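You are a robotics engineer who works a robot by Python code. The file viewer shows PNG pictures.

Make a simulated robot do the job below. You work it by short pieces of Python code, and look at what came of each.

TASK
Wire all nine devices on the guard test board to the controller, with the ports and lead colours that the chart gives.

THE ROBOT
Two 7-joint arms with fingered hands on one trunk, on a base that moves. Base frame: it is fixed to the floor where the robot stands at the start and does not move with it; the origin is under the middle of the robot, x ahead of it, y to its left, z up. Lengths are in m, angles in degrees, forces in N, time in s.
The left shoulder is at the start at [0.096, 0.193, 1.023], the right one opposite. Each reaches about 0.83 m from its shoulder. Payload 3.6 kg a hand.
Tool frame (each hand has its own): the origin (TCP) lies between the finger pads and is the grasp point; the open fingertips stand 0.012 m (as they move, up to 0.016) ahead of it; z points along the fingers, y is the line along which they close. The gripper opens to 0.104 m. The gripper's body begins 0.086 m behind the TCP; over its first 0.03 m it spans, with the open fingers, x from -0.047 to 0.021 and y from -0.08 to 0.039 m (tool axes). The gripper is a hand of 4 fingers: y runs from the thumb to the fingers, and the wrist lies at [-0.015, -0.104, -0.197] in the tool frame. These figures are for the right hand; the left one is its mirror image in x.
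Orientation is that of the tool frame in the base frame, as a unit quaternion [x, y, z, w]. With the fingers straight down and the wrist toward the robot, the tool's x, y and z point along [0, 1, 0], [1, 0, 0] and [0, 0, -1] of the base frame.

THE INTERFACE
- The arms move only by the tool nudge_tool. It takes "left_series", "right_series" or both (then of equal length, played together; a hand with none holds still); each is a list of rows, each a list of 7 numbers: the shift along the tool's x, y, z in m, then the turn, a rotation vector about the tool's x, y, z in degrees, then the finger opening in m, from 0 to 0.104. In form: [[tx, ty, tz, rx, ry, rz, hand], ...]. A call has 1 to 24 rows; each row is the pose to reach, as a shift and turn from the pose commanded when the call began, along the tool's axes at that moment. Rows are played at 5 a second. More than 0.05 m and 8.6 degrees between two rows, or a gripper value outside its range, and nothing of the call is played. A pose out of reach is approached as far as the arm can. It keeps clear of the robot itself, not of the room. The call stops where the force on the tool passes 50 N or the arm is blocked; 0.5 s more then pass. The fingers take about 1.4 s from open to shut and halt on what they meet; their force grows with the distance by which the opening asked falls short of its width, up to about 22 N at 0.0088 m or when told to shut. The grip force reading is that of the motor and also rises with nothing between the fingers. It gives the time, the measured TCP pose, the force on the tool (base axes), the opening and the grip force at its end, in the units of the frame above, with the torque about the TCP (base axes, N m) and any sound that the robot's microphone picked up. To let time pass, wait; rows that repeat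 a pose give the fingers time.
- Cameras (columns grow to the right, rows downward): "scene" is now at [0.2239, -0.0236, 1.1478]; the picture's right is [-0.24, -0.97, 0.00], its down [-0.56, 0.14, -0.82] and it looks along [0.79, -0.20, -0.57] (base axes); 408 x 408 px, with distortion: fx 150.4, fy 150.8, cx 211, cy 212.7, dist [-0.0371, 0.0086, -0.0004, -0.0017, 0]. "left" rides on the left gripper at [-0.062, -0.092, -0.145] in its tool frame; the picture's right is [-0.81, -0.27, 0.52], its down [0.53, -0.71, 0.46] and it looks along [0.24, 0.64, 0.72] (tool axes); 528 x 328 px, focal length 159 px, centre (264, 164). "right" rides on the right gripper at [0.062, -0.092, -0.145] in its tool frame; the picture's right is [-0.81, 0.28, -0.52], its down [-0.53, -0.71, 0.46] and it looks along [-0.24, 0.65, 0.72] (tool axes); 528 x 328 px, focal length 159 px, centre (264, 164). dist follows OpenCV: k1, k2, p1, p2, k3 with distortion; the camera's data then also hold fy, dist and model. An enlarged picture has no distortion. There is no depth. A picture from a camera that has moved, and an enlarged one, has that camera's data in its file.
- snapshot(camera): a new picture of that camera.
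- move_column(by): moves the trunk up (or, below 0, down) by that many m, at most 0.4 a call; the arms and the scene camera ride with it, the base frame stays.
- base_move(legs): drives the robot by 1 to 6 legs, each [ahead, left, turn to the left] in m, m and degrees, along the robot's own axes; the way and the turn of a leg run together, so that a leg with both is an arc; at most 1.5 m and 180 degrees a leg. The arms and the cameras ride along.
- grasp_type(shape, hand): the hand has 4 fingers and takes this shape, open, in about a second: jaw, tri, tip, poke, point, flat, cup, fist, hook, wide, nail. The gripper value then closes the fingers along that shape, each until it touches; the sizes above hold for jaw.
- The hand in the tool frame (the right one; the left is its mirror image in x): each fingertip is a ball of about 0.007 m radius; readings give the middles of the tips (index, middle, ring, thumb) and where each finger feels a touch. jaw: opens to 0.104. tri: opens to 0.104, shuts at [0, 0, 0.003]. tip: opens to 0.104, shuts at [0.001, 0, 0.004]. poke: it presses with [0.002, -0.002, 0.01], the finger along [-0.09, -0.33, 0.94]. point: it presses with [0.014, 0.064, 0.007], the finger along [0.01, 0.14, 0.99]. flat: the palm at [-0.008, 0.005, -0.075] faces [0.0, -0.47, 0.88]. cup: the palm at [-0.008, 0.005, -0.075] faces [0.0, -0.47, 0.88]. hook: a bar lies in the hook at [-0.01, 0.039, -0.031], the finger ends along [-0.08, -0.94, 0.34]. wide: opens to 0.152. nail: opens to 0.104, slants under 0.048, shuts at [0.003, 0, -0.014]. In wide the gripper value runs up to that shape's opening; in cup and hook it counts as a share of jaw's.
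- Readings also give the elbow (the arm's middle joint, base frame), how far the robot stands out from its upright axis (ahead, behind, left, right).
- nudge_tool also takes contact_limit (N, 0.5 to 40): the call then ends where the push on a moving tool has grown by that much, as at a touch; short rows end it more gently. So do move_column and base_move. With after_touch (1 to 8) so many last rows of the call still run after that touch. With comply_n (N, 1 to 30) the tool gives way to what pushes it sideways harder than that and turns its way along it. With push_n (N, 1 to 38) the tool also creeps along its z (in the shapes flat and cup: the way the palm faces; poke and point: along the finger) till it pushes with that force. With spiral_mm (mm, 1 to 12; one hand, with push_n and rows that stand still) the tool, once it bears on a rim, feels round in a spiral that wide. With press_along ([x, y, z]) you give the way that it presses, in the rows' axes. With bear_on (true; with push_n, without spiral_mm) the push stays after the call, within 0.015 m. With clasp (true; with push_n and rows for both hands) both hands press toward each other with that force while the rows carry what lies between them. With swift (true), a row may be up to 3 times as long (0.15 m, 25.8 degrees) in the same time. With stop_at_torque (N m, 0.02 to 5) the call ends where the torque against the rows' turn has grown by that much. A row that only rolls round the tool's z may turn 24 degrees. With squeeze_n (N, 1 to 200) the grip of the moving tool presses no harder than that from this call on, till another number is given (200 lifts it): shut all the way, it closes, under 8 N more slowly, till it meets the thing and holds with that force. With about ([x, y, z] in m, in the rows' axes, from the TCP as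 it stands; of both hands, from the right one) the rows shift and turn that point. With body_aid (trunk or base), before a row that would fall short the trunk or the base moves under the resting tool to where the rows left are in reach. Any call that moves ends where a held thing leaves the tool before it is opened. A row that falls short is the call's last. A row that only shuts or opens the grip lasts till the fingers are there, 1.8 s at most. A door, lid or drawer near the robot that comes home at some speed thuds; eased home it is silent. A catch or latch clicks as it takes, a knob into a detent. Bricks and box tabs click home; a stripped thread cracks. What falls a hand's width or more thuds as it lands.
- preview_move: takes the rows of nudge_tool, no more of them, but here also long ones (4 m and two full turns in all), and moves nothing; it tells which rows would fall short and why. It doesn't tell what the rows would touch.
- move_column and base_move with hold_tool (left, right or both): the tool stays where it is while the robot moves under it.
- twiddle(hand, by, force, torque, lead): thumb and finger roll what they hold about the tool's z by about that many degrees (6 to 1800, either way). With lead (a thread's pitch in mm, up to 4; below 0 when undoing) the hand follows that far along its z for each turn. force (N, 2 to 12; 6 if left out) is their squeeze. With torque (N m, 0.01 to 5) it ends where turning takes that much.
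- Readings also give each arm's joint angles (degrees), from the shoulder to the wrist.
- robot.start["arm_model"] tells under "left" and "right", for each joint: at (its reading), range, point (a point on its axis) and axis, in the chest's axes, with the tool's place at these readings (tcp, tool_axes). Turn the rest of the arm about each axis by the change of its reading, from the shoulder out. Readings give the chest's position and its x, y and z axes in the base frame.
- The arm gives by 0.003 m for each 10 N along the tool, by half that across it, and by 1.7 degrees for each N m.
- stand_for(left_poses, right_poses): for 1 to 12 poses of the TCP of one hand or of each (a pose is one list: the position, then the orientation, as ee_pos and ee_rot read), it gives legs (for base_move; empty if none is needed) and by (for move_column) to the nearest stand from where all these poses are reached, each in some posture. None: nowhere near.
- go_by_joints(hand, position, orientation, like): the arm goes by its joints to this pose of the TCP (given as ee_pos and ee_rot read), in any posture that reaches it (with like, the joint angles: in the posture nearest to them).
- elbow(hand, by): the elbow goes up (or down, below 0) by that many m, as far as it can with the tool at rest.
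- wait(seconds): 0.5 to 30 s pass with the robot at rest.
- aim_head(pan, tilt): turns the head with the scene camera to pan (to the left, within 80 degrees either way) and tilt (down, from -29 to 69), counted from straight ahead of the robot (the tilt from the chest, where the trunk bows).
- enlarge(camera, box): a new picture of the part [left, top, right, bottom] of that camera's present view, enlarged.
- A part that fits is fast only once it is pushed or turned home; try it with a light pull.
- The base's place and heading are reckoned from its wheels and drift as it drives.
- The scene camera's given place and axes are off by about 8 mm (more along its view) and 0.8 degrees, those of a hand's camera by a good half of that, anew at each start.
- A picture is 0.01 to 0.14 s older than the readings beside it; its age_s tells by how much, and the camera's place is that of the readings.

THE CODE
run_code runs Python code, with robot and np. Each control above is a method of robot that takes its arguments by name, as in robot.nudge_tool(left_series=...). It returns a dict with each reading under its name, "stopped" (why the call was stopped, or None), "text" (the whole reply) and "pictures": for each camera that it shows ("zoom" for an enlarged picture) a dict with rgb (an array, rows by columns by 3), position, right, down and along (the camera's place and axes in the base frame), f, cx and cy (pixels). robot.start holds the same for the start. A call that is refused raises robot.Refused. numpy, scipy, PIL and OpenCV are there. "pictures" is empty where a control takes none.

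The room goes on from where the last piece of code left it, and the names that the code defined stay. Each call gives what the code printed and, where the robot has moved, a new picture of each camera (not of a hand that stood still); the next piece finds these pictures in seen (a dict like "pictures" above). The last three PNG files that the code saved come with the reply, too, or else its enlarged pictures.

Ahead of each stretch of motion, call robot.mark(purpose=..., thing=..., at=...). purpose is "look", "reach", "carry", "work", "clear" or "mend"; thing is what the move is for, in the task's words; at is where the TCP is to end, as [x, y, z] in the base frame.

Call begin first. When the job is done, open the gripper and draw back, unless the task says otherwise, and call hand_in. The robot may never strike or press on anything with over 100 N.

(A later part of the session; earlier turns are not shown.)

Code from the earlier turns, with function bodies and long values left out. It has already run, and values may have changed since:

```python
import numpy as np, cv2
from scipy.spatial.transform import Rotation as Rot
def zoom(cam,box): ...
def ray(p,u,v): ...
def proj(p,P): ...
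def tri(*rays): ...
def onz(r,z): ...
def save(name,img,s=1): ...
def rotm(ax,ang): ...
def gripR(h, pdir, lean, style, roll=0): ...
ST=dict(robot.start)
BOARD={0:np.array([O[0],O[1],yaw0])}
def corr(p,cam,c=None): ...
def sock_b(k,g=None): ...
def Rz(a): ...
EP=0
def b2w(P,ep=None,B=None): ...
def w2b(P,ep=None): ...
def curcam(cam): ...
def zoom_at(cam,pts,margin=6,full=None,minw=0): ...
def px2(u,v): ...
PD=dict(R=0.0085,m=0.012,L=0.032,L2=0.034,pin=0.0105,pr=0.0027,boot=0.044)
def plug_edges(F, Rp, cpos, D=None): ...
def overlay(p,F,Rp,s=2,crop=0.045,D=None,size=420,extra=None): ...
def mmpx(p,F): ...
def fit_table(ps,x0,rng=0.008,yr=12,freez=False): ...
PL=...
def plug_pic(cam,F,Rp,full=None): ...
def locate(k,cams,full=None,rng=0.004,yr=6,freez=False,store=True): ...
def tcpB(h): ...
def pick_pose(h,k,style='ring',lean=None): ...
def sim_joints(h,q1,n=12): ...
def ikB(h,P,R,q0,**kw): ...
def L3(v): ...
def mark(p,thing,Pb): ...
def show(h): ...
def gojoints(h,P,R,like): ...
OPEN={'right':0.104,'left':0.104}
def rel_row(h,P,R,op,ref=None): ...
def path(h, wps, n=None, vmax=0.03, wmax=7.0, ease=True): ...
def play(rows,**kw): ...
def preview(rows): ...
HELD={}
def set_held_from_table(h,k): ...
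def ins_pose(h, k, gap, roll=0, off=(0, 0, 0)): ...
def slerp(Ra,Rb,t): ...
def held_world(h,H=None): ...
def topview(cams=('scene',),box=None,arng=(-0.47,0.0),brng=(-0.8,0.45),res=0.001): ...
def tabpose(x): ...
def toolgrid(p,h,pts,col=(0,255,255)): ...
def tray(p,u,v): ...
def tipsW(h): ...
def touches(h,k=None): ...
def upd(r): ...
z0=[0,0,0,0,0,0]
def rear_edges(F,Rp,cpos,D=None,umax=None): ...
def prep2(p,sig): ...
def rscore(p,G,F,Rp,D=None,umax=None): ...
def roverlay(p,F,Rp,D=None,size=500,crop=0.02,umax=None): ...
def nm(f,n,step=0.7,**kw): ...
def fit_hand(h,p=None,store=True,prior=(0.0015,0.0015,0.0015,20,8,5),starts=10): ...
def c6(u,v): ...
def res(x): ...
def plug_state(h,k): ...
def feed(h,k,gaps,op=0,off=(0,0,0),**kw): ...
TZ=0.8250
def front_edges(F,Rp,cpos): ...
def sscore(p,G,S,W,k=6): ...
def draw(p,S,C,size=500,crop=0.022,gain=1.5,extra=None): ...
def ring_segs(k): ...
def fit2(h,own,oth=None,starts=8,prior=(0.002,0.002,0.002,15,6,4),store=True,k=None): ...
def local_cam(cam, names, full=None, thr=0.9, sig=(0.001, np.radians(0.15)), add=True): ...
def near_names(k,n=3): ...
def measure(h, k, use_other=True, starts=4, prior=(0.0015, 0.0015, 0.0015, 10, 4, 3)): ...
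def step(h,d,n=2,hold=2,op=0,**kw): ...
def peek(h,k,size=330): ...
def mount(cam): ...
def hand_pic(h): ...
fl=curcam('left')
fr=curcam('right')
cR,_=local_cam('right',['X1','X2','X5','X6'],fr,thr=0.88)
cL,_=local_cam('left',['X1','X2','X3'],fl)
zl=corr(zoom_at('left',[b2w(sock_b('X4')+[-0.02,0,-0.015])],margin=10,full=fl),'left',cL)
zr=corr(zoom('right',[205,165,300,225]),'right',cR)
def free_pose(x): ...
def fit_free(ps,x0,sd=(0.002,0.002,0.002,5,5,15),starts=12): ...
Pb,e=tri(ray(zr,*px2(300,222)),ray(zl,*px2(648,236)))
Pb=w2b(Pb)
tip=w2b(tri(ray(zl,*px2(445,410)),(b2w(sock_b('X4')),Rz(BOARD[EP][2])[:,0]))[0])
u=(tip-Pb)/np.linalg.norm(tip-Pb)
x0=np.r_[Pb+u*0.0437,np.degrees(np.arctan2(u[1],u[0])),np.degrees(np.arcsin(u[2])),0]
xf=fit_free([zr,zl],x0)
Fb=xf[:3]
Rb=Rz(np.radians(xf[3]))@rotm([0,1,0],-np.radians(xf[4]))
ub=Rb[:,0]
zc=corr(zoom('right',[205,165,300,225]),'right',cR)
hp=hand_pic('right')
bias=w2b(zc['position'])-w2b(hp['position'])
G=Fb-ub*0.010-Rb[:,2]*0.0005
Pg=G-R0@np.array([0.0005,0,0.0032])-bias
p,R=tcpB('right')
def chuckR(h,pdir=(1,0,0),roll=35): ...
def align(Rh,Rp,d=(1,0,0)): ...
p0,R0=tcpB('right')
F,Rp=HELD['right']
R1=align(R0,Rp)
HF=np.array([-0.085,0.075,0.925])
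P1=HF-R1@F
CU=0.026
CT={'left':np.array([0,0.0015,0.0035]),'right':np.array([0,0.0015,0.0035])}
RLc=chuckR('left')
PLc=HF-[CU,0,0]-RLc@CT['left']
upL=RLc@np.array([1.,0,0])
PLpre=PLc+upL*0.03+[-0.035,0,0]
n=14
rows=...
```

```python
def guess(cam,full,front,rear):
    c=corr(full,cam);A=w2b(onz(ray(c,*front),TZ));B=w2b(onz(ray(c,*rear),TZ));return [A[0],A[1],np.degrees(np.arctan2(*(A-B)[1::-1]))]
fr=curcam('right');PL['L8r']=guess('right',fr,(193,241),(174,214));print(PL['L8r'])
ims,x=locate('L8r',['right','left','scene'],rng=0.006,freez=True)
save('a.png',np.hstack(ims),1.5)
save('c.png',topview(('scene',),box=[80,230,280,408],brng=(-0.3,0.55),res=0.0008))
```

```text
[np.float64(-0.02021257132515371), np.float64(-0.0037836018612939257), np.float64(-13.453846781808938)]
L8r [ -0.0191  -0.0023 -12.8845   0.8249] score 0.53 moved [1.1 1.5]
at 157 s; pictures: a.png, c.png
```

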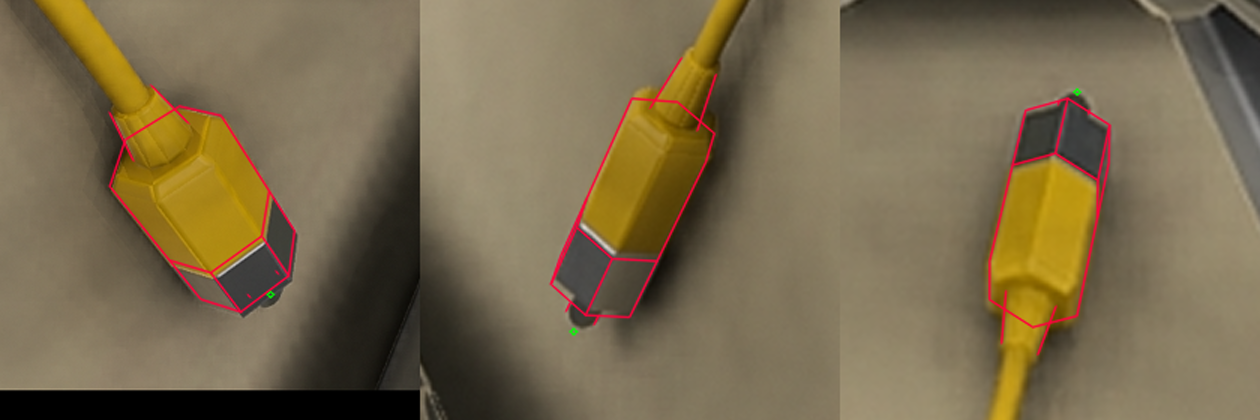

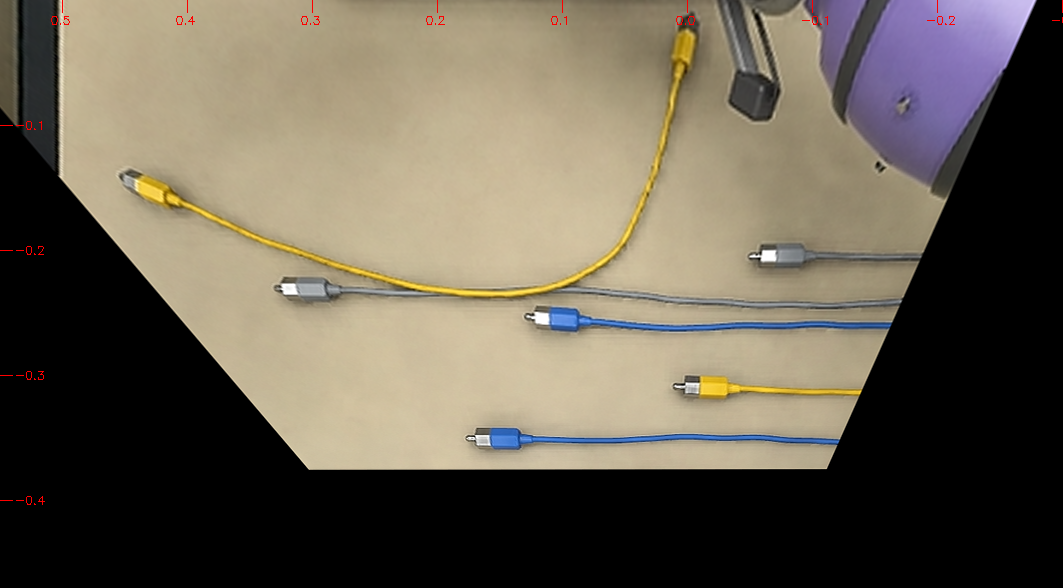

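```python
LEAN=52;GU=0.023;GUP=0.003
Pg,Rg=pick_pose('right','L8r');print(Pg)
mark('mend','fallen plug of the yellow lead',Pg)
p0,R0=tcpB('right')
r=play({'right':path('right',[(p0+[-0.015,-0.015,-0.005],slerp(R0,Rg,0.4),0.02),(Pg+[0,0,0.024],Rg,0.028),(Pg+[0,0,0.014],Rg,0.028)],vmax=0.018)})
def own_locate(h,k,rng=0.003):
    z=hand_pic(h);x,s=fit_table([z],PL[k],rng=rng,yr=6);print(k,x,'score %.2f'%s,'moved',np.round((x[:2]-PL[k][:2])*1e3,1));PL[k]=list(x[:3])
    return overlay(z,*tabpose(x),size=500,crop=0.04,extra=tipsW(h)[[0,2]])
im=own_locate('right','L8r',0.002);touches('right','L8r');save('a.png',im)
```

```text
[-0.0437  0.0033  0.8304]
right tcpB [-0.0451  0.0019  0.8436] q [78.7, 27.9, -67.3, 87.9, 22.1, -36.3, -25.3] F_B [-0.1  0.2 -0.3] gap 0.0272 grip 0.1 stopped None
L8r [ -0.0124   0.0005 -16.3103] score 0.53 moved [6.7 2.9]
   index tip(u,v,w) [-30.   13.2  16. ] touch None tool [0.0001 0.021  0.0041] None
   middle tip(u,v,w) [-63.8 -13.4  55.4] touch None tool [-0.0091 -0.0034 -0.0481] None
   thumb tip(u,v,w) [-28.2 -29.4  16.7] touch None tool [ 0.0001 -0.0217  0.0029] None
at 160 s; pictures: scene, right, a.png
```

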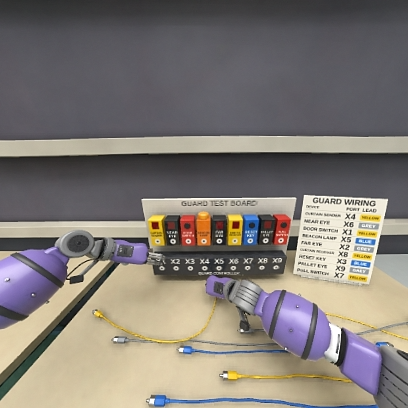

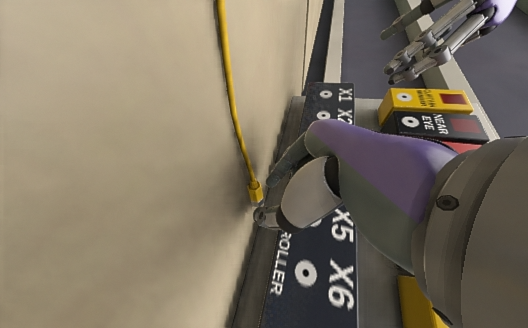

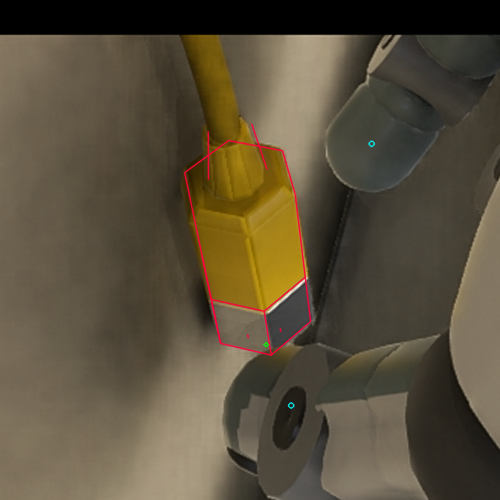

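```python
PL['L8r']=[-0.0191,-0.0023,-12.9]
Pg,Rg=pick_pose('right','L8r');p0,_=tcpB('right')
zs=np.linspace(p0[2],0.8305,5)[1:]
r=play({'right':[rel_row('right',[Pg[0],Pg[1],z],Rg,0.028) for z in zs]});touches('right','L8r')
p,R=tcpB('right');dn=R.T@np.array([0,0,-1.0])
r=play({'right':[z0+[0.028]]*5+[z0+[0.0]]*2},push_n=7,press_along=L3(dn),squeeze_n=200);touches('right','L8r')
p,R=tcpB('right');a,b,y=PL['L8r'];HELD['right']=(R.T@(np.array([a,b,TZ])-p),R.T@Rz(np.radians(y)))
r=play({'right':[rel_row('right',p+d,R,0) for d in ([0,0,0.003],[0,0.002,0.009],[0,0.008,0.016],[0,0.014,0.02])]});touches('right')
F,Rp=held_world('right');hp=hand_pic('right');lp=plug_pic('left',F,Rp)
im=fit2('right',hp,lp,starts=5);touches('right');save('a.png',im)
```

```text
right tcpB [-0.0435  0.0067  0.8311] q [77.6, 26.4, -67.1, 85.6, 20.2, -35.3, -24.9] F_B [-0.4 -0.1  0.3] gap 0.0278 grip 0.1 stopped None
   index tip(u,v,w) [-22.5  24.3   3.5] touch None tool [0.0001 0.021  0.0041] None
   middle tip(u,v,w) [-58.1   0.   42.9] touch None tool [-0.0091 -0.0034 -0.0481] None
   thumb tip(u,v,w) [-23.6 -18.4   4.2] touch None tool [ 0.0001 -0.0217  0.0029] None
right tcpB [-0.0434  0.0073  0.8291] q [77.0, 26.2, -66.8, 85.3, 19.5, -34.3, -24.7] F_B [-0.2  2.   8.8] gap 0.0101 grip 0.8 stopped None
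   index tip(u,v,w) [-21.6  20.2   1. ] touch [-17.4  22.6  -5.3] tool [-0.0001  0.0163  0.0053] [0.0024, 0.0186, 0.0125]
   middle tip(u,v,w) [-58.4   0.3  40.7] touch None tool [-0.0091 -0.0034 -0.0481] None
   thumb tip(u,v,w) [-22.9  -9.8   3. ] touch [-20.1  -8.4  -1.8] tool [-0.001  -0.0137  0.003 ] [0.0011, -0.0123, 0.0081]
right tcpB [-0.0421  0.0195  0.8451] q [78.8, 24.6, -66.8, 86.2, 20.4, -38.0, -24.7] F_B [-0.2  0.1 -0.4] gap 0.0084 grip 9.5 stopped None
   index tip(u,v,w) [-22.8  16.7   0.1] touch [-22.5  12.8   1.8] tool [0.0014 0.0128 0.0049] [-0.0002, 0.0089, 0.0041]
   middle tip(u,v,w) [-66.8   0.6  46.1] touch None tool [-0.0082 -0.0031 -0.0581] None
   thumb tip(u,v,w) [-23.9  -8.3   1.9] touch [-24.4  -2.9   0.4] tool [ 0.0005 -0.0122  0.0029] [0.002, -0.0068, 0.0034]
   fit [0.57 0.44] shift [-4.   5.   0.1] roll,pitch,yaw [ 0.9  3.1 -0.2] pin tip moves [-4.   5.  -1.6]
   fit [0.59 0.42] shift [-4.9  5.3  0.5] roll,pitch,yaw [9.4 2.4 3.4] pin tip moves [-5.   7.2 -0.8]
   index tip(u,v,w) [-18.9  11.7  -0.1] touch [-18.6   7.8   1.7] tool [0.0014 0.0128 0.0049] [-0.0002, 0.0089, 0.0041]
   middle tip(u,v,w) [-65.2  -3.8  43.8] touch None tool [-0.0082 -0.0031 -0.0581] None
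   thumb tip(u,v,w) [-20.  -13.3   2.1] touch [-20.4  -7.9   0.5] tool [ 0.0005 -0.0122  0.0029] [0.002, -0.0068, 0.0034]
at 169 s; pictures: scene, right, a.png
```

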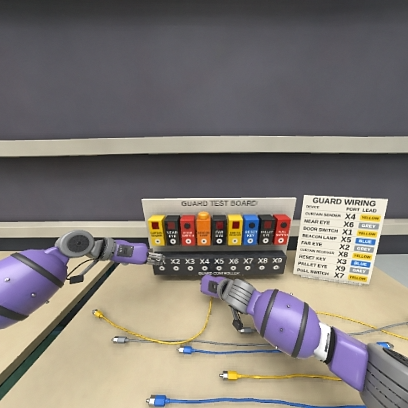

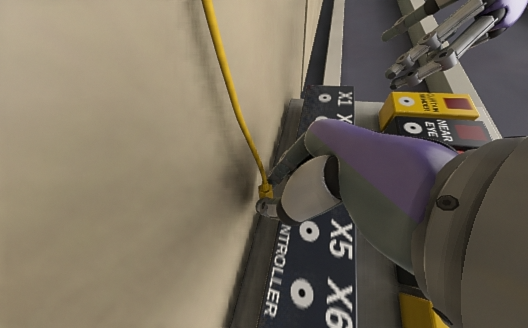

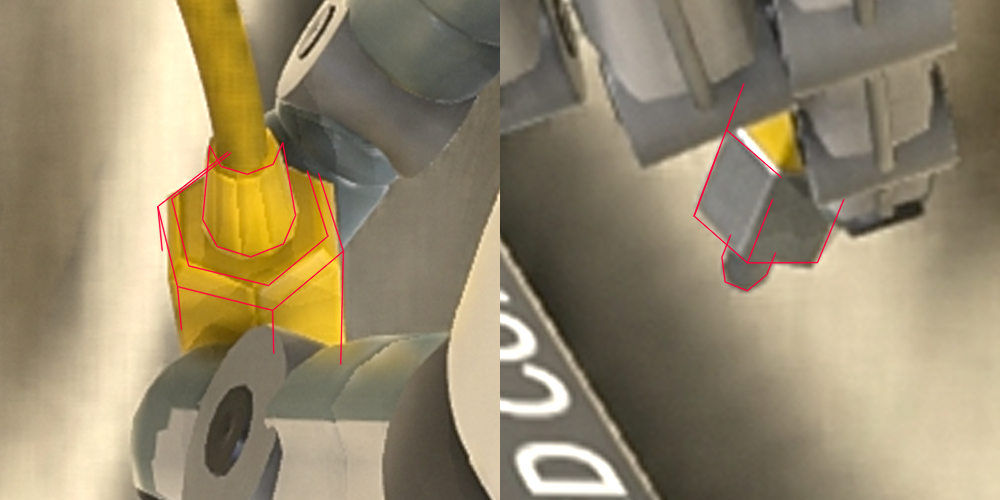

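```python
r=play({'right':[z0+[0.0]]*3},squeeze_n=24);touches('right')
r=upd(robot.wait(seconds=1.5));show('right');touches('right')
F,Rp=held_world('right');hp=hand_pic('right');lp=plug_pic('left',F,Rp)
im=fit2('right',hp,lp,starts=5);touches('right');save('a.png',im)
```

```text
right tcpB [-0.0422  0.0193  0.845 ] q [78.8, 24.7, -66.8, 86.2, 20.3, -38.0, -24.7] F_B [-1.   0.8 -0.6] gap 0.0085 grip 10.3 stopped None
   index tip(u,v,w) [-18.9  11.7  -0.1] touch [-18.5   8.4   2.2] tool [0.0014 0.0128 0.0049] [-0.0006, 0.0095, 0.0039]
   middle tip(u,v,w) [-66.6  -3.2  44. ] touch None tool [-0.0076 -0.0025 -0.0593] None
   thumb tip(u,v,w) [-20.  -13.3   2.1] touch [-20.2  -8.6  -0.1] tool [ 0.0005 -0.0122  0.0029] [0.0024, -0.0075, 0.0039]
right tcpB [-0.0422  0.0193  0.845 ] q [78.8, 24.7, -66.8, 86.2, 20.3, -38.0, -24.7] F_B [-0.2 -0.2 -0.6] gap 0.0085 grip 10.1 stopped None
   index tip(u,v,w) [-18.9  11.7  -0.1] touch [-19.2   7.4   1.6] tool [0.0014 0.0128 0.0049] [0.0003, 0.0085, 0.0037]
   middle tip(u,v,w) [-66.6  -3.2  44. ] touch None tool [-0.0076 -0.0025 -0.0593] None
   thumb tip(u,v,w) [-20.  -13.3   2.1] touch [-20.   -8.   -0.3] tool [ 0.0005 -0.0122  0.0029] [0.0024, -0.0069, 0.0042]
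   fit [0.56 0.43] shift [-0.2 -0.  -0.1] roll,pitch,yaw [-0.3  0.1  0.6] pin tip moves [-0.2  0.3 -0.1]
   fit [0.59 0.4 ] shift [-1.   0.4  0.3] roll,pitch,yaw [14.4 -0.5  3.4] pin tip moves [-1.   2.2  0.6]
   index tip(u,v,w) [-18.5  11.7   0.1] touch [-18.9   7.4   1.7] tool [0.0014 0.0128 0.0049] [0.0003, 0.0085, 0.0037]
   middle tip(u,v,w) [-66.4  -3.   44. ] touch None tool [-0.0076 -0.0025 -0.0593] None
   thumb tip(u,v,w) [-19.9 -13.3   2.1] touch [-19.8  -8.   -0.3] tool [ 0.0005 -0.0122  0.0029] [0.0024, -0.0069, 0.0042]
at 176 s; pictures: scene, a.png
```

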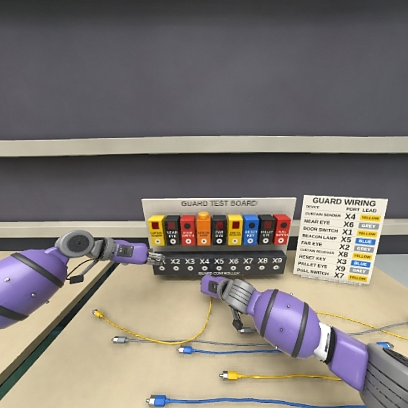

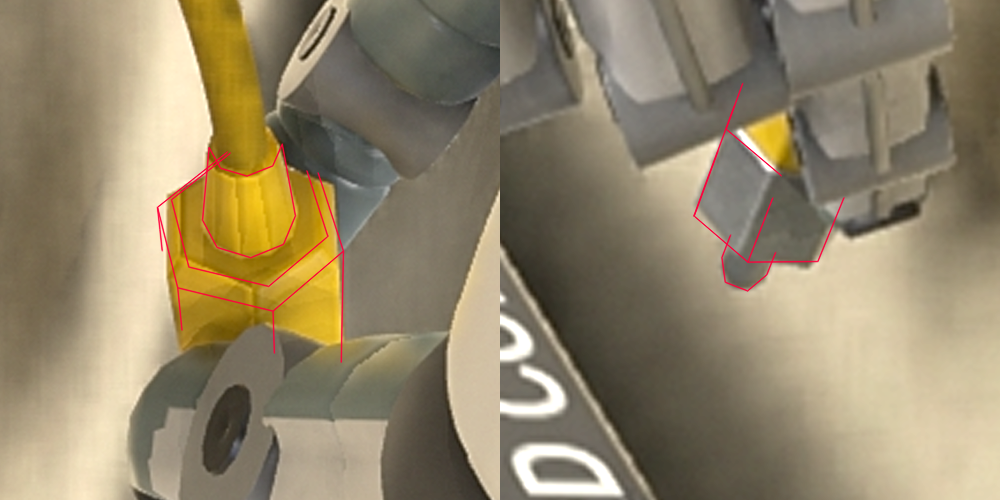

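```python
F,Rp=HELD['right'];HELD['right']=(F,Rp@rotm([1,0,0],np.radians(13)))
im=fit2('right',hp,lp,starts=5,prior=(0.002,0.002,0.002,8,6,4))
p0,R0=tcpB('right');P1,R1=ins_pose('right','X4',0.017)
mark('carry','yellow lead to port X4',ins_pose('right','X4',0)[0])
r=play({'right':path('right',[(P1+[-0.01,-0.008,-0.01],R1,0),(P1,R1,0)],vmax=0.014)});plug_state('right','X4')
save('a.png',measure('right','X4'));touches('right')
```

```text
fit [0.59 0.4 ] shift [-0.9  0.5  0.2] roll,pitch,yaw [0.5 0.1 3.4] pin tip moves [-1.   2.5  0.2]
   fit [0.59 0.4 ] shift [-0.9  0.6  0.2] roll,pitch,yaw [0.4 0.  3.5] pin tip moves [-1.   2.5  0.2]
right tcpB [-0.0383  0.0593  0.898 ] q [86.9, 24.1, -70.8, 87.1, 31.8, -35.5, -33.2] F_B [ 0.8  0.4 -0.7] gap 0.0077 grip 9.7 stopped None
   face gap 17.3 mm pin tip off (b,z) [0.9 0.7] axis (b,z) deg [-0.1  0.1]
   right {'X1': [-1.9, -0.7], 'X2': [-1.6, -0.6]} -> d [ 0.5 -0.6 -0.2] [0.07 0.07 0.01] res 0.08
   left {'X1': [-0.4, -1.3], 'X2': [-0.5, -1.2], 'X3': [-0.5, -1.1], 'X4': [-0.7, -1.0]} -> d [-0.7  0.3 -0. ] [-0.   -0.04  0.07] res 0.08
   fit [0.67 0.36] shift [ 1.  -0.9 -1.2] roll,pitch,yaw [ 4.1 -1.7 -0.1] pin tip moves [ 1.  -1.  -0.2]
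   fit [0.67 0.36] shift [ 1.3 -0.8 -1.3] roll,pitch,yaw [ 3.9 -1.7  0.1] pin tip moves [ 1.2 -0.7 -0.3]
   face gap 16.3 mm pin tip off (b,z) [-0.1  0.2] axis (b,z) deg [-0.6  1.8]
   index tip(u,v,w) [-18.   11.3  -2.6] touch [-18.    8.8   0.5] tool [0.0014 0.0128 0.0049] [-0.0004, 0.0095, 0.0038]
   middle tip(u,v,w) [-64.7  13.5  44.9] touch None tool [-0.0076 -0.0025 -0.0593] None
   thumb tip(u,v,w) [-20.5 -11.7   7. ] touch [-20.6  -7.8   2.8] tool [ 0.0005 -0.0122  0.0029] [0.0029, -0.0072, 0.0043]
at 183 s; pictures: scene, right, a.png
```

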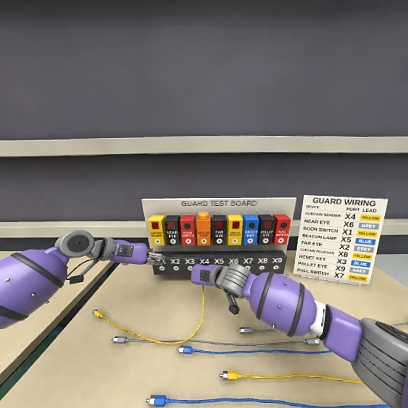

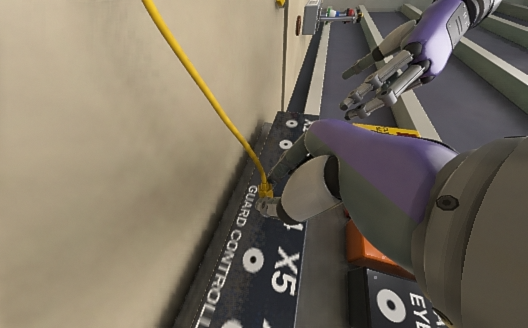

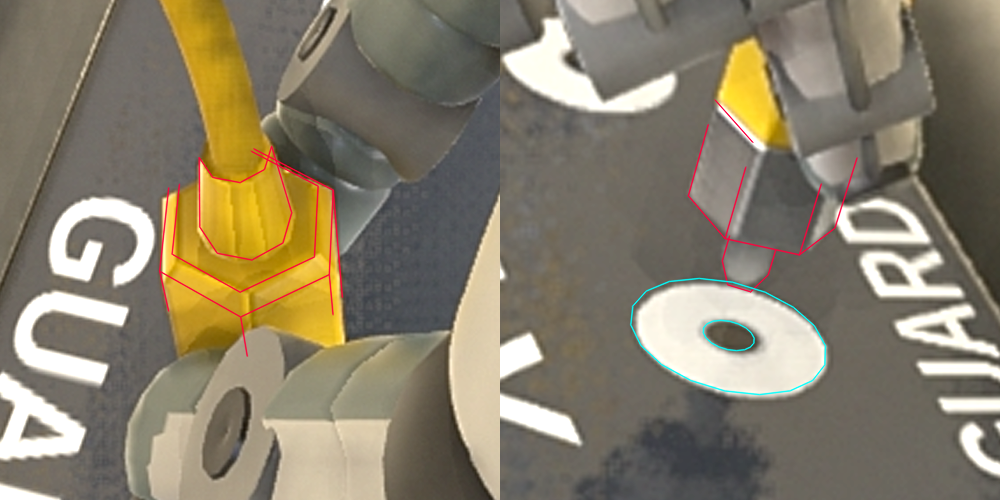

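```python
def raw_hand(h): return zoom(h,[212,168,312,230] if h=='right' else [216,168,316,230])['rgb']
def tmpl_at(h,img,Pw,half=28):
    hp=hand_pic(h);c=proj(hp,Pw)[0].astype(int);return img[c[1]-half:c[1]+half,c[0]-half:c[0]+half].copy(),c,half
def track(img,T):
    t,c,half=T;m=40;w=img[max(0,c[1]-half-m):c[1]+half+m,c[0]-half-m:c[0]+half+m];s=cv2.matchTemplate(w,t,cv2.TM_CCOEFF_NORMED);i,j=np.unravel_index(s.argmax(),s.shape)
    return np.round(np.array([j-m,i+max(0,c[1]-half-m)-(c[1]-half)])/4.4,1),round(float(s.max()),2)
def FB(h): return Rz(BOARD[EP][2]).T@np.array(ST[h+'_contact_force'])
mark('work','yellow lead into port X4',ins_pose('right','X4',0)[0])
r=feed('right','X4',[0.014,0.012,0.0105,0.0105,0.0105])
im0=raw_hand('right');F,Rp=held_world('right');T0=tmpl_at('right',im0,F-Rp[:,0]*0.033);ims=[peek('right','X4',250)]
for i in range(6):
    r=step('right',[0.0007,0,0],n=1,hold=3);sh,sc=track(raw_hand('right'),T0);print('   shift mm',sh,sc,'tips',np.array(ST['right_fingertips'])[[0,3]].tolist());ims.append(peek('right','X4',250))
    if r['stopped'] or np.hypot(*sh)>1.3 or FB('right')[0]<-6: break
save('a.png',np.hstack(ims))
```

```text
right tcpB [-0.0328  0.0575  0.8979] q [89.1, 23.9, -72.1, 84.7, 37.3, -34.8, -35.7] F_B [-0.8  0.5 -0.3] gap 0.0088 grip 9.4 stopped None
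   face gap 11.0 mm pin tip off (b,z) [-1.6 -0.9] axis (b,z) deg [-0.1 -0. ]
right tcpB [-0.0329  0.056   0.8999] q [89.3, 24.0, -72.2, 84.7, 37.6, -34.8, -35.9] F_B [-1.3  0.1 -0.7] gap 0.0078 grip 9.9 stopped None
   shift mm [0.2 2. ] 0.81 tips [[-0.0001, 0.0133, 0.0051], [-0.0012, -0.0127, 0.0024]]
at 192 s; pictures: scene, right, a.png
```

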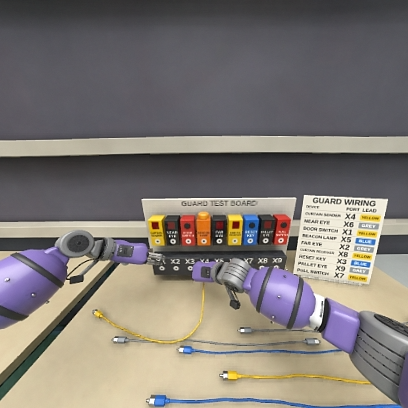

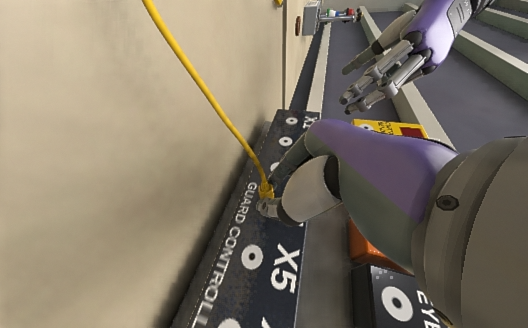

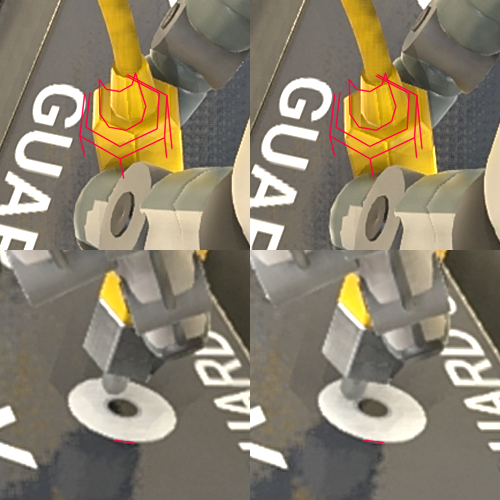

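```python
H0=HELD['right']
im=measure('right','X4',starts=10,prior=(0.003,0.003,0.003,12,10,10));touches('right');save('a.png',im)
F,Rp=held_world('right');z=corr(zoom_at('left',[b2w(sock_b('X4')+[-0.01,0,0])],margin=10),'left');save('b.png',draw(z,ring_segs('X4')[:1],b2w(sock_b('X4')+[-0.008,0,0]),crop=0.02,size=800))
```

```text
right {'X1': [1.4, -1.2], 'X2': [1.1, -1.0], 'X5': [0.3, -0.7]} -> d [0.4 0.5 0.2] [-0.06  0.07  0.06] res 0.06
   left {'X1': [-0.4, -1.3], 'X2': [-0.4, -1.2], 'X3': [-0.4, -1.0]} -> d [-0.6  0.3 -0.1] [-0.   -0.05  0.05] res 0.09
   fit [0.67 0.36] shift [1.4 2.  0.3] roll,pitch,yaw [-2.3 -3.1 -1. ] pin tip moves [1.3 1.4 2.1]
   fit [0.67 0.35] shift [2.  2.  0.3] roll,pitch,yaw [-1.8 -3.8 -2.2] pin tip moves [1.9 0.8 2.4]
   face gap 9.7 mm pin tip off (b,z) [-2.3  3.5] axis (b,z) deg [-1.9  2.6]
   index tip(u,v,w) [-18.6  10.2  -1.8] touch [-18.9   7.4   0.8] tool [-0.0001  0.0133  0.0051] [-0.0013, 0.0099, 0.0038]
   middle tip(u,v,w) [-63.6   8.7  46.7] touch None tool [-0.0073 -0.0025 -0.0587] None
   thumb tip(u,v,w) [-20.7 -14.    7.8] touch [-20.4  -9.8   3.8] tool [-0.0012 -0.0127  0.0024] [0.0008, -0.0075, 0.0042]
at 201 s; pictures: a.png, b.png
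```

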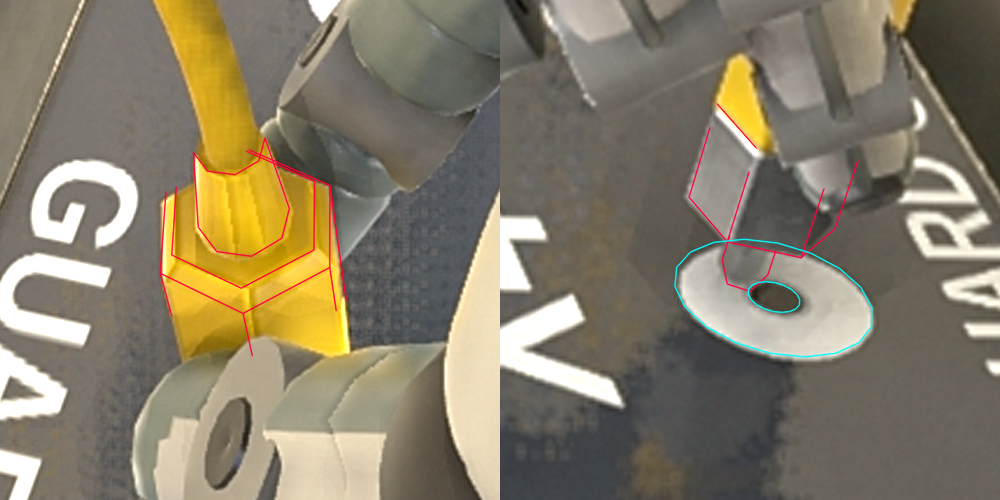

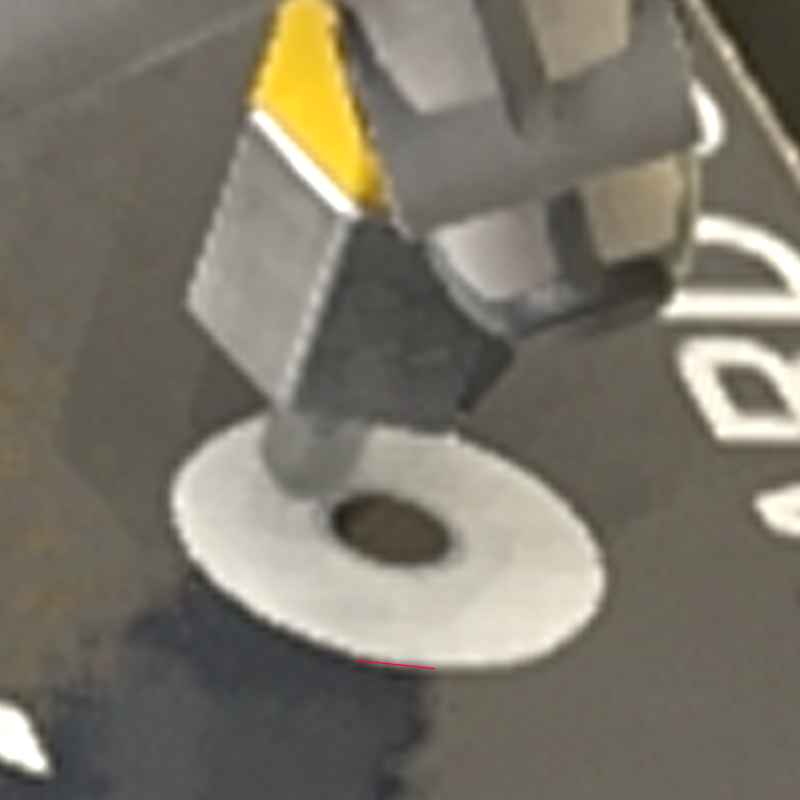

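```python
PD['pin']=0.0092
r=step('right',[-0.002,0.0023,-0.0035],n=3,hold=1)
im=measure('right','X4',starts=5,prior=(0.002,0.002,0.002,8,5,5));touches('right');save('a.png',im)
```

```text
right tcpB [-0.0331  0.0604  0.8942] q [88.8, 23.4, -72.1, 84.3, 36.7, -34.6, -35.6] F_B [-0.2  0.  -0.5] gap 0.0078 grip 10.1 stopped None
   right {'X1': [-0.1, 0.2], 'X2': [-0.3, 0.2]} -> d [-0.1 -0.1  0.1] [ 0.01 -0.01  0.  ] res 0.06
   left {'X1': [-0.4, -1.3], 'X2': [-0.4, -1.2], 'X3': [-0.5, -1.1], 'X4': [-0.4, -0.9]} -> d [-0.7  0.4 -0.1] [ 0.01 -0.03  0.09] res 0.10
   fit [0.64 0.38] shift [ 0.1 -1.1  1.8] roll,pitch,yaw [ 1.4  0.5 -1.1] pin tip moves [ 0.1 -1.7  1.6]
   fit [0.64 0.38] shift [-0.2 -1.1  2. ] roll,pitch,yaw [ 0.9  0.6 -0.3] pin tip moves [-0.2 -1.3  1.7]
   face gap 10.0 mm pin tip off (b,z) [ 0.  -1.2] axis (b,z) deg [-2.8  1.9]
   index tip(u,v,w) [-18.9  11.3  -3.9] touch [-19.5   7.3  -0.8] tool [-0.0001  0.0133  0.0051] [-0.0011, 0.0086, 0.0036]
   middle tip(u,v,w) [-64.2  10.2  44.3] touch None tool [-0.0073 -0.0025 -0.0587] None
   thumb tip(u,v,w) [-20.8 -12.8   4.7] touch [-20.3  -7.7   1.8] tool [ 0.0001 -0.0123  0.0032] [0.0008, -0.0066, 0.0043]
at 208 s; pictures: scene, right, a.png
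```

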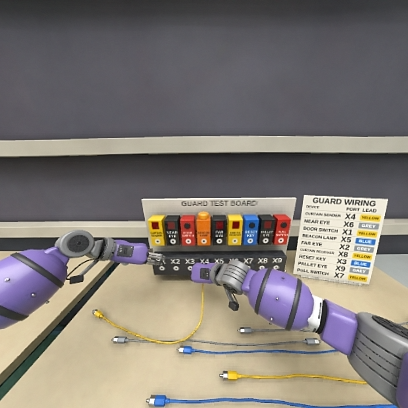

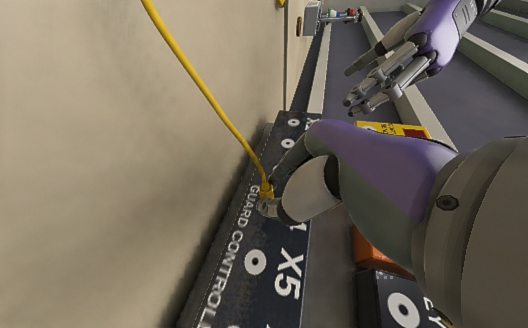

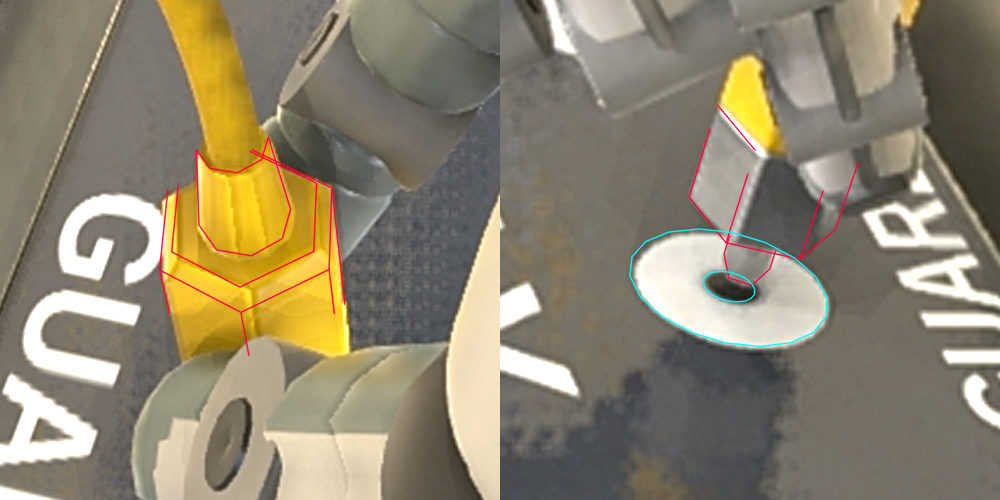

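```python
im0=raw_hand('right');F,Rp=held_world('right');T0=tmpl_at('right',im0,F-Rp[:,0]*0.033);ims=[peek('right','X4',250)]
for i in range(5):
    r=step('right',[0.001,0,0.0006 if i<2 else 0],n=1,hold=3);sh,sc=track(raw_hand('right'),T0);print('   shift mm',sh,sc,'tips',np.array(ST['right_fingertips'])[[0,3]].tolist());ims.append(peek('right','X4',250))
    if r['stopped'] or np.hypot(*sh)>1.8 or FB('right')[0]<-2.5: break
save('a.png',np.hstack(ims))
```

```text
right tcpB [-0.0326  0.0601  0.8947] q [88.9, 23.4, -72.2, 84.1, 36.9, -34.5, -35.7] F_B [-0.9 -0.1  0.5] gap 0.0085 grip 10.1 stopped None
   shift mm [0.  0.5] 0.95 tips [[0.0012, 0.012, 0.0055], [0.0001, -0.0123, 0.0032]]
right tcpB [-0.0323  0.0609  0.896 ] q [89.0, 23.3, -72.2, 83.9, 37.1, -34.4, -35.9] F_B [-1.3  0.8 -0.7] gap 0.009 grip 9.7 stopped None
   shift mm [-0.2  0.7] 0.86 tips [[0.0009, 0.0115, 0.0039], [0.0001, -0.0123, 0.0032]]
right tcpB [-0.0303  0.0603  0.8953] q [89.1, 23.2, -72.2, 83.7, 37.3, -34.4, -36.0] F_B [ 0.4 -0.5  0.4] gap 0.0098 grip 10.0 stopped None
   shift mm [-0.2  0.7] 0.88 tips [[0.0009, 0.0115, 0.0039], [0.0001, -0.0123, 0.0032]]
right tcpB [-0.0298  0.0601  0.8954] q [89.2, 23.2, -72.3, 83.6, 37.4, -34.3, -36.1] F_B [-1.3  0.1 -0.7] gap 0.0078 grip 9.5 stopped None
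   shift mm [-1.6 -0.5] 0.89 tips [[0.0019, 0.0117, 0.0052], [0.0001, -0.0123, 0.0032]]
right tcpB [-0.0299  0.0609  0.8966] q [89.4, 23.0, -72.4, 83.1, 37.8, -34.1, -36.4] F_B [-2.6  1.3 -0.4] gap 0.007 grip 21.9 stopped None
   shift mm [-0.7 -1.1] 0.89 tips [[0.0008, 0.0125, 0.0041], [0.0009, -0.0109, 0.0028]]
at 232 s; pictures: scene, right, a.png
```

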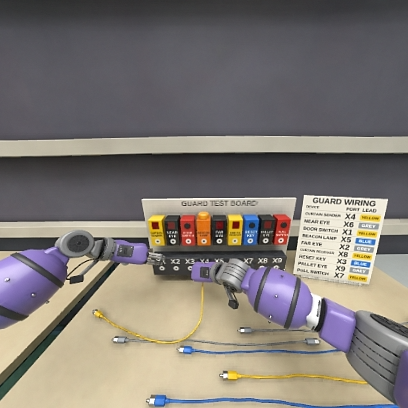

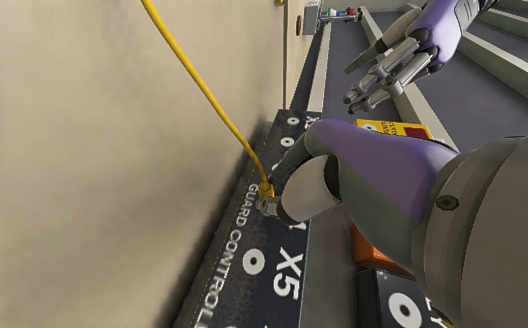

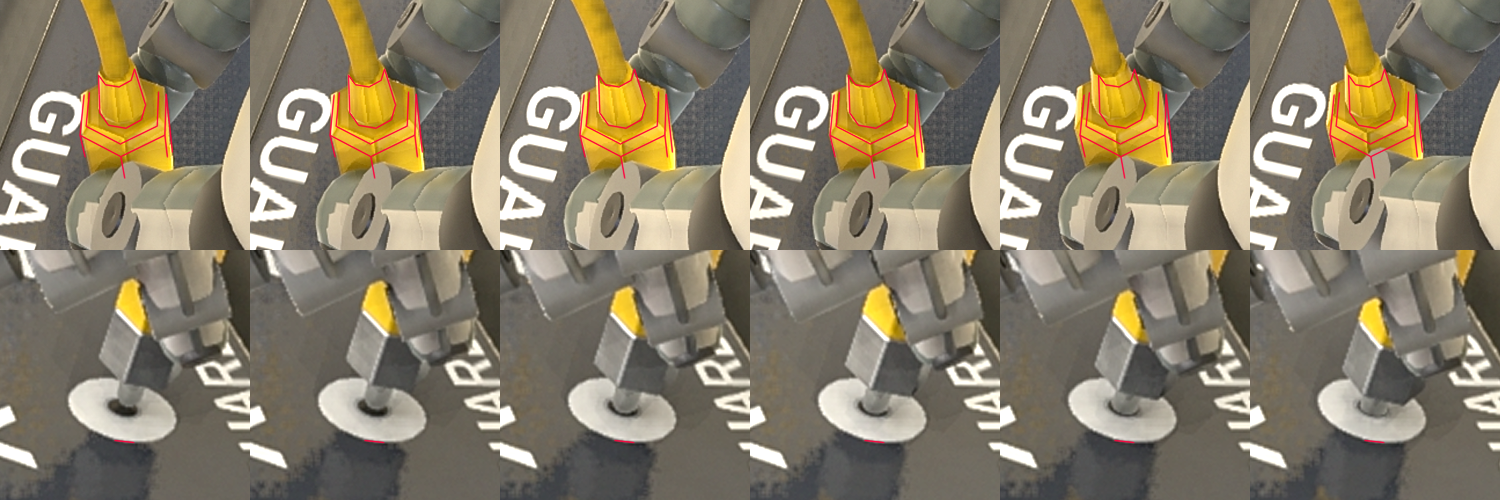

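```python
im0=raw_hand('right');T0=tmpl_at('right',im0,held_world('right')[0]-held_world('right')[1][:,0]*0.034);ims=[]
for i in range(5):
    r=step('right',[0.001,0,0],n=1,hold=3);sh,sc=track(raw_hand('right'),T0);print('   shift mm',sh,sc,'tips',np.array(ST['right_fingertips'])[[0,3]].tolist());ims.append(peek('right','X4',300))
    if r['stopped'] or np.hypot(*sh)>2.0 or FB('right')[0]<-7 or 'heard' in r['text']: break
save('a.png',np.hstack(ims))
```

```text
right tcpB [-0.0295  0.0608  0.8969] q [89.5, 23.0, -72.5, 82.9, 38.2, -34.0, -36.6] F_B [-4.1  1.3 -0.7] gap 0.0066 grip 22.5 stopped None
   shift mm [ 0.2 -0.2] 0.96 tips [[0.0008, 0.0125, 0.0041], [-0.0003, -0.0111, 0.0018]]
right tcpB [-0.0279  0.0606  0.8952] q [89.6, 22.9, -72.6, 82.6, 38.6, -33.8, -36.8] F_B [-4.7  0.7 -0.7] gap 0.0066 grip 21.8 stopped None
   shift mm [ 0.2 -0.2] 0.96 tips [[0.0008, 0.0125, 0.0041], [-0.0003, -0.0111, 0.0018]]
right tcpB [-0.0279  0.0606  0.8953] q [89.6, 22.9, -72.6, 82.6, 38.5, -33.8, -36.8] F_B [-5.1  1.2 -0.9] gap 0.0066 grip 21.9 stopped None
   shift mm [ 0.2 -0.2] 0.96 tips [[0.0008, 0.0125, 0.0041], [-0.0003, -0.0111, 0.0018]]
right tcpB [-0.0269  0.0606  0.8962] q [89.7, 22.8, -72.6, 82.3, 38.6, -33.8, -36.8] F_B [-7.9 -0.6  0.2] gap 0.0071 grip 21.8 stopped None
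   shift mm [-0.9  1.1] 0.87 tips [[0.002, 0.0107, 0.0038], [-0.0013, -0.012, 0.0025]]
at 249 s; pictures: scene, a.png
```

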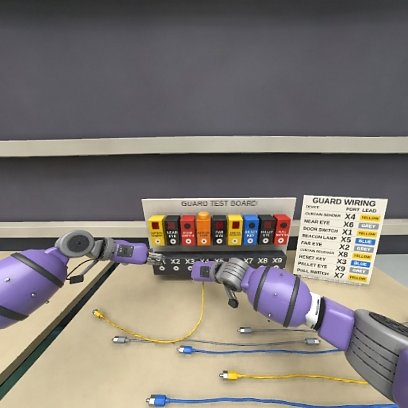

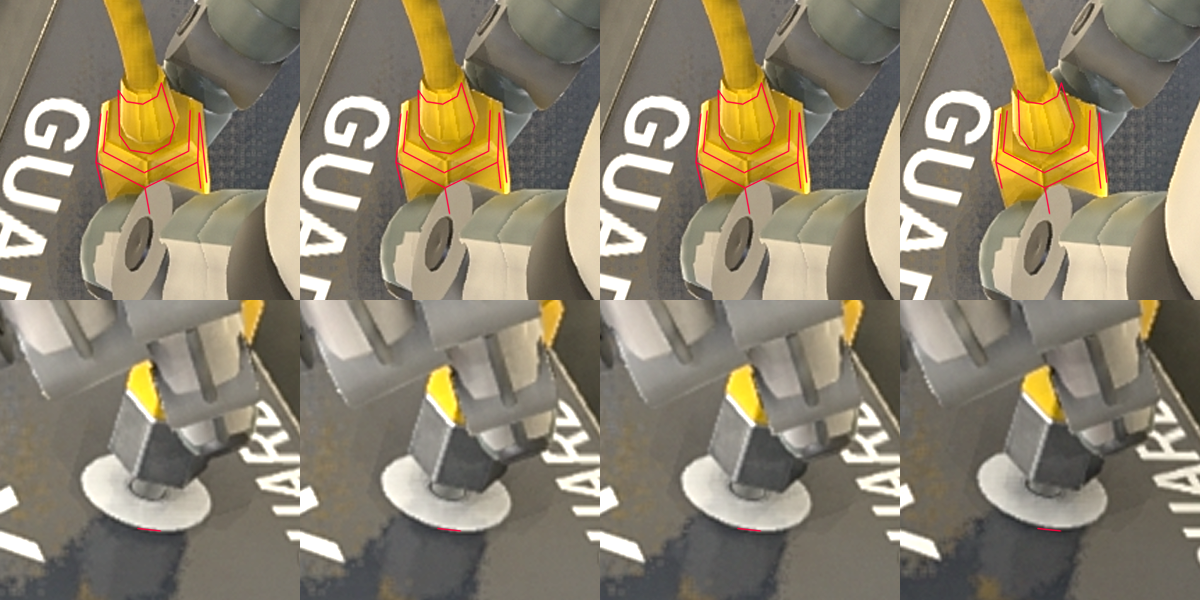

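```python
im0=raw_hand('right');T0=tmpl_at('right',im0,held_world('right')[0]-held_world('right')[1][:,0]*0.034);ims=[]
for i in range(5):
    r=step('right',[0.001,0,0],n=1,hold=3);sh,sc=track(raw_hand('right'),T0);print('   shift mm',sh,sc,'tips',np.array(ST['right_fingertips'])[[0,3]].tolist());ims.append(peek('right','X4',300))
    if r['stopped'] or np.hypot(*sh)>2.5 or FB('right')[0]<-14 or 'heard' in r['text']: break
save('a.png',np.hstack(ims))
```

```text
right tcpB [-0.0268  0.0607  0.8967] q [89.8, 22.6, -72.6, 82.0, 38.7, -33.7, -36.9] F_B [-7.2 -0.9 -0.1] gap 0.0072 grip 22.2 stopped None
   shift mm [ 0.  -1.1] 0.94 tips [[0.002, 0.0107, 0.0038], [0.0002, -0.0111, 0.0027]]
right tcpB [-0.0267  0.0605  0.8963] q [89.8, 22.6, -72.7, 81.9, 38.8, -33.5, -37.0] F_B [-7.4  0.2  0.5] gap 0.0072 grip 21.7 stopped None
   shift mm [-0.2 -1.1] 0.95 tips [[0.0022, 0.012, 0.0031], [0.0002, -0.0111, 0.0027]]
right tcpB [-0.0259  0.0613  0.8965] q [89.8, 22.5, -72.7, 81.7, 38.8, -33.5, -37.1] F_B [-9.3 -1.8  0.2] gap 0.0072 grip 22.4 stopped None
   shift mm [-0.7 -1.4] 0.93 tips [[0.0021, 0.0107, 0.0039], [0.0002, -0.0111, 0.0027]]
right tcpB [-0.0258  0.0611  0.8969] q [89.9, 22.5, -72.7, 81.7, 39.0, -33.5, -37.2] F_B [-9.6 -1.  -0.9] gap 0.0072 grip 21.9 stopped None
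   shift mm [-0.7 -1.6] 0.91 tips [[0.0021, 0.0107, 0.0039], [0.0002, -0.0111, 0.0027]]
right tcpB [-0.0252  0.0611  0.8968] q [90.0, 22.5, -72.8, 81.4, 39.3, -33.3, -37.4] F_B [-12.8  -0.7   0.1] gap 0.0072 grip 22.1 stopped None
   shift mm [-0.7 -1.6] 0.94 tips [[0.0021, 0.0107, 0.0039], [0.0002, -0.0111, 0.0027]]
at 271 s; pictures: scene, a.png
```

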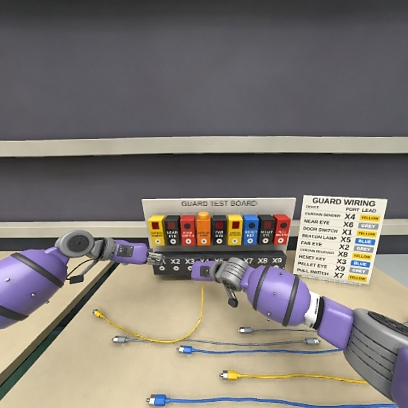

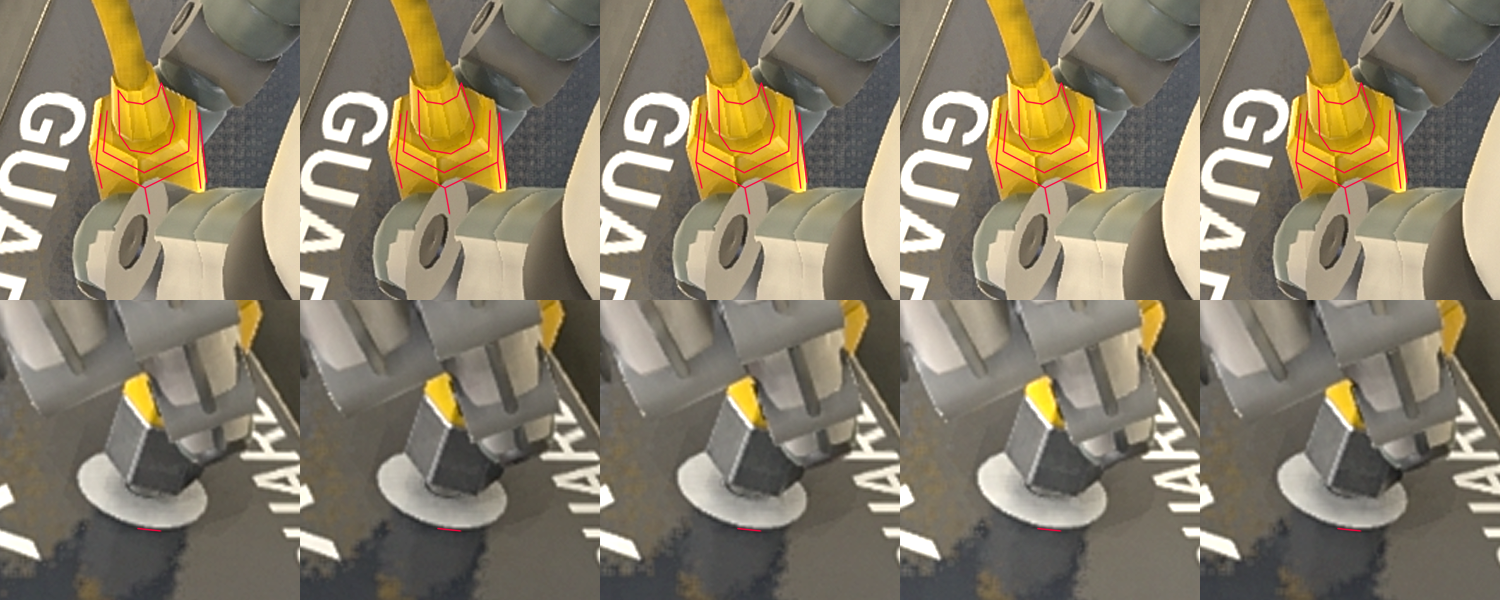

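```python
im=measure('right','X4',starts=8,prior=(0.003,0.002,0.002,10,6,6));touches('right');save('a.png',im)
z=corr(zoom_at('left',[b2w(sock_b('X4')+[-0.01,0,0])],margin=10),'left');save('b.png',draw(z,ring_segs('X4')[:1],b2w(sock_b('X4')+[-0.008,0,0]),crop=0.02,size=800))
```

```text
right {'X1': [-0.4, -0.4], 'X2': [-0.3, -0.3]} -> d [ 0.2 -0.1 -0.1] [0.01 0.03 0.01] res 0.03
   left {'X1': [-0.7, -0.6], 'X2': [-0.9, -0.6], 'X3': [-1.0, -0.5]} -> d [-0.2  0.4  0. ] [-0.04 -0.01  0.02] res 0.04
   fit [0.68 0.36] shift [-2.6 -0.9 -2.4] roll,pitch,yaw [ 6.2 -2.1  1.4] pin tip moves [-2.7 -0.1 -1.2]
   fit [0.68 0.36] shift [-2.6 -0.9 -2.4] roll,pitch,yaw [ 6.2 -2.1  1.4] pin tip moves [-2.7 -0.1 -1.2]
   face gap 4.6 mm pin tip off (b,z) [1.  0.1] axis (b,z) deg [-2.2  4.1]
   index tip(u,v,w) [-18.4   9.2  -2.7] touch [-17.6   7.6  -1.6] tool [0.0021 0.0107 0.0039] [0.0012, 0.0088, 0.0043]
   middle tip(u,v,w) [-59.5  17.1  46.5] touch None tool [-0.0073 -0.0025 -0.0587] None
   thumb tip(u,v,w) [-18.6 -10.    7.9] touch [-19.4  -7.4   5.4] tool [ 0.0002 -0.0111  0.0027] [0.0018, -0.0077, 0.0029]
at 279 s; pictures: a.png, b.png
```

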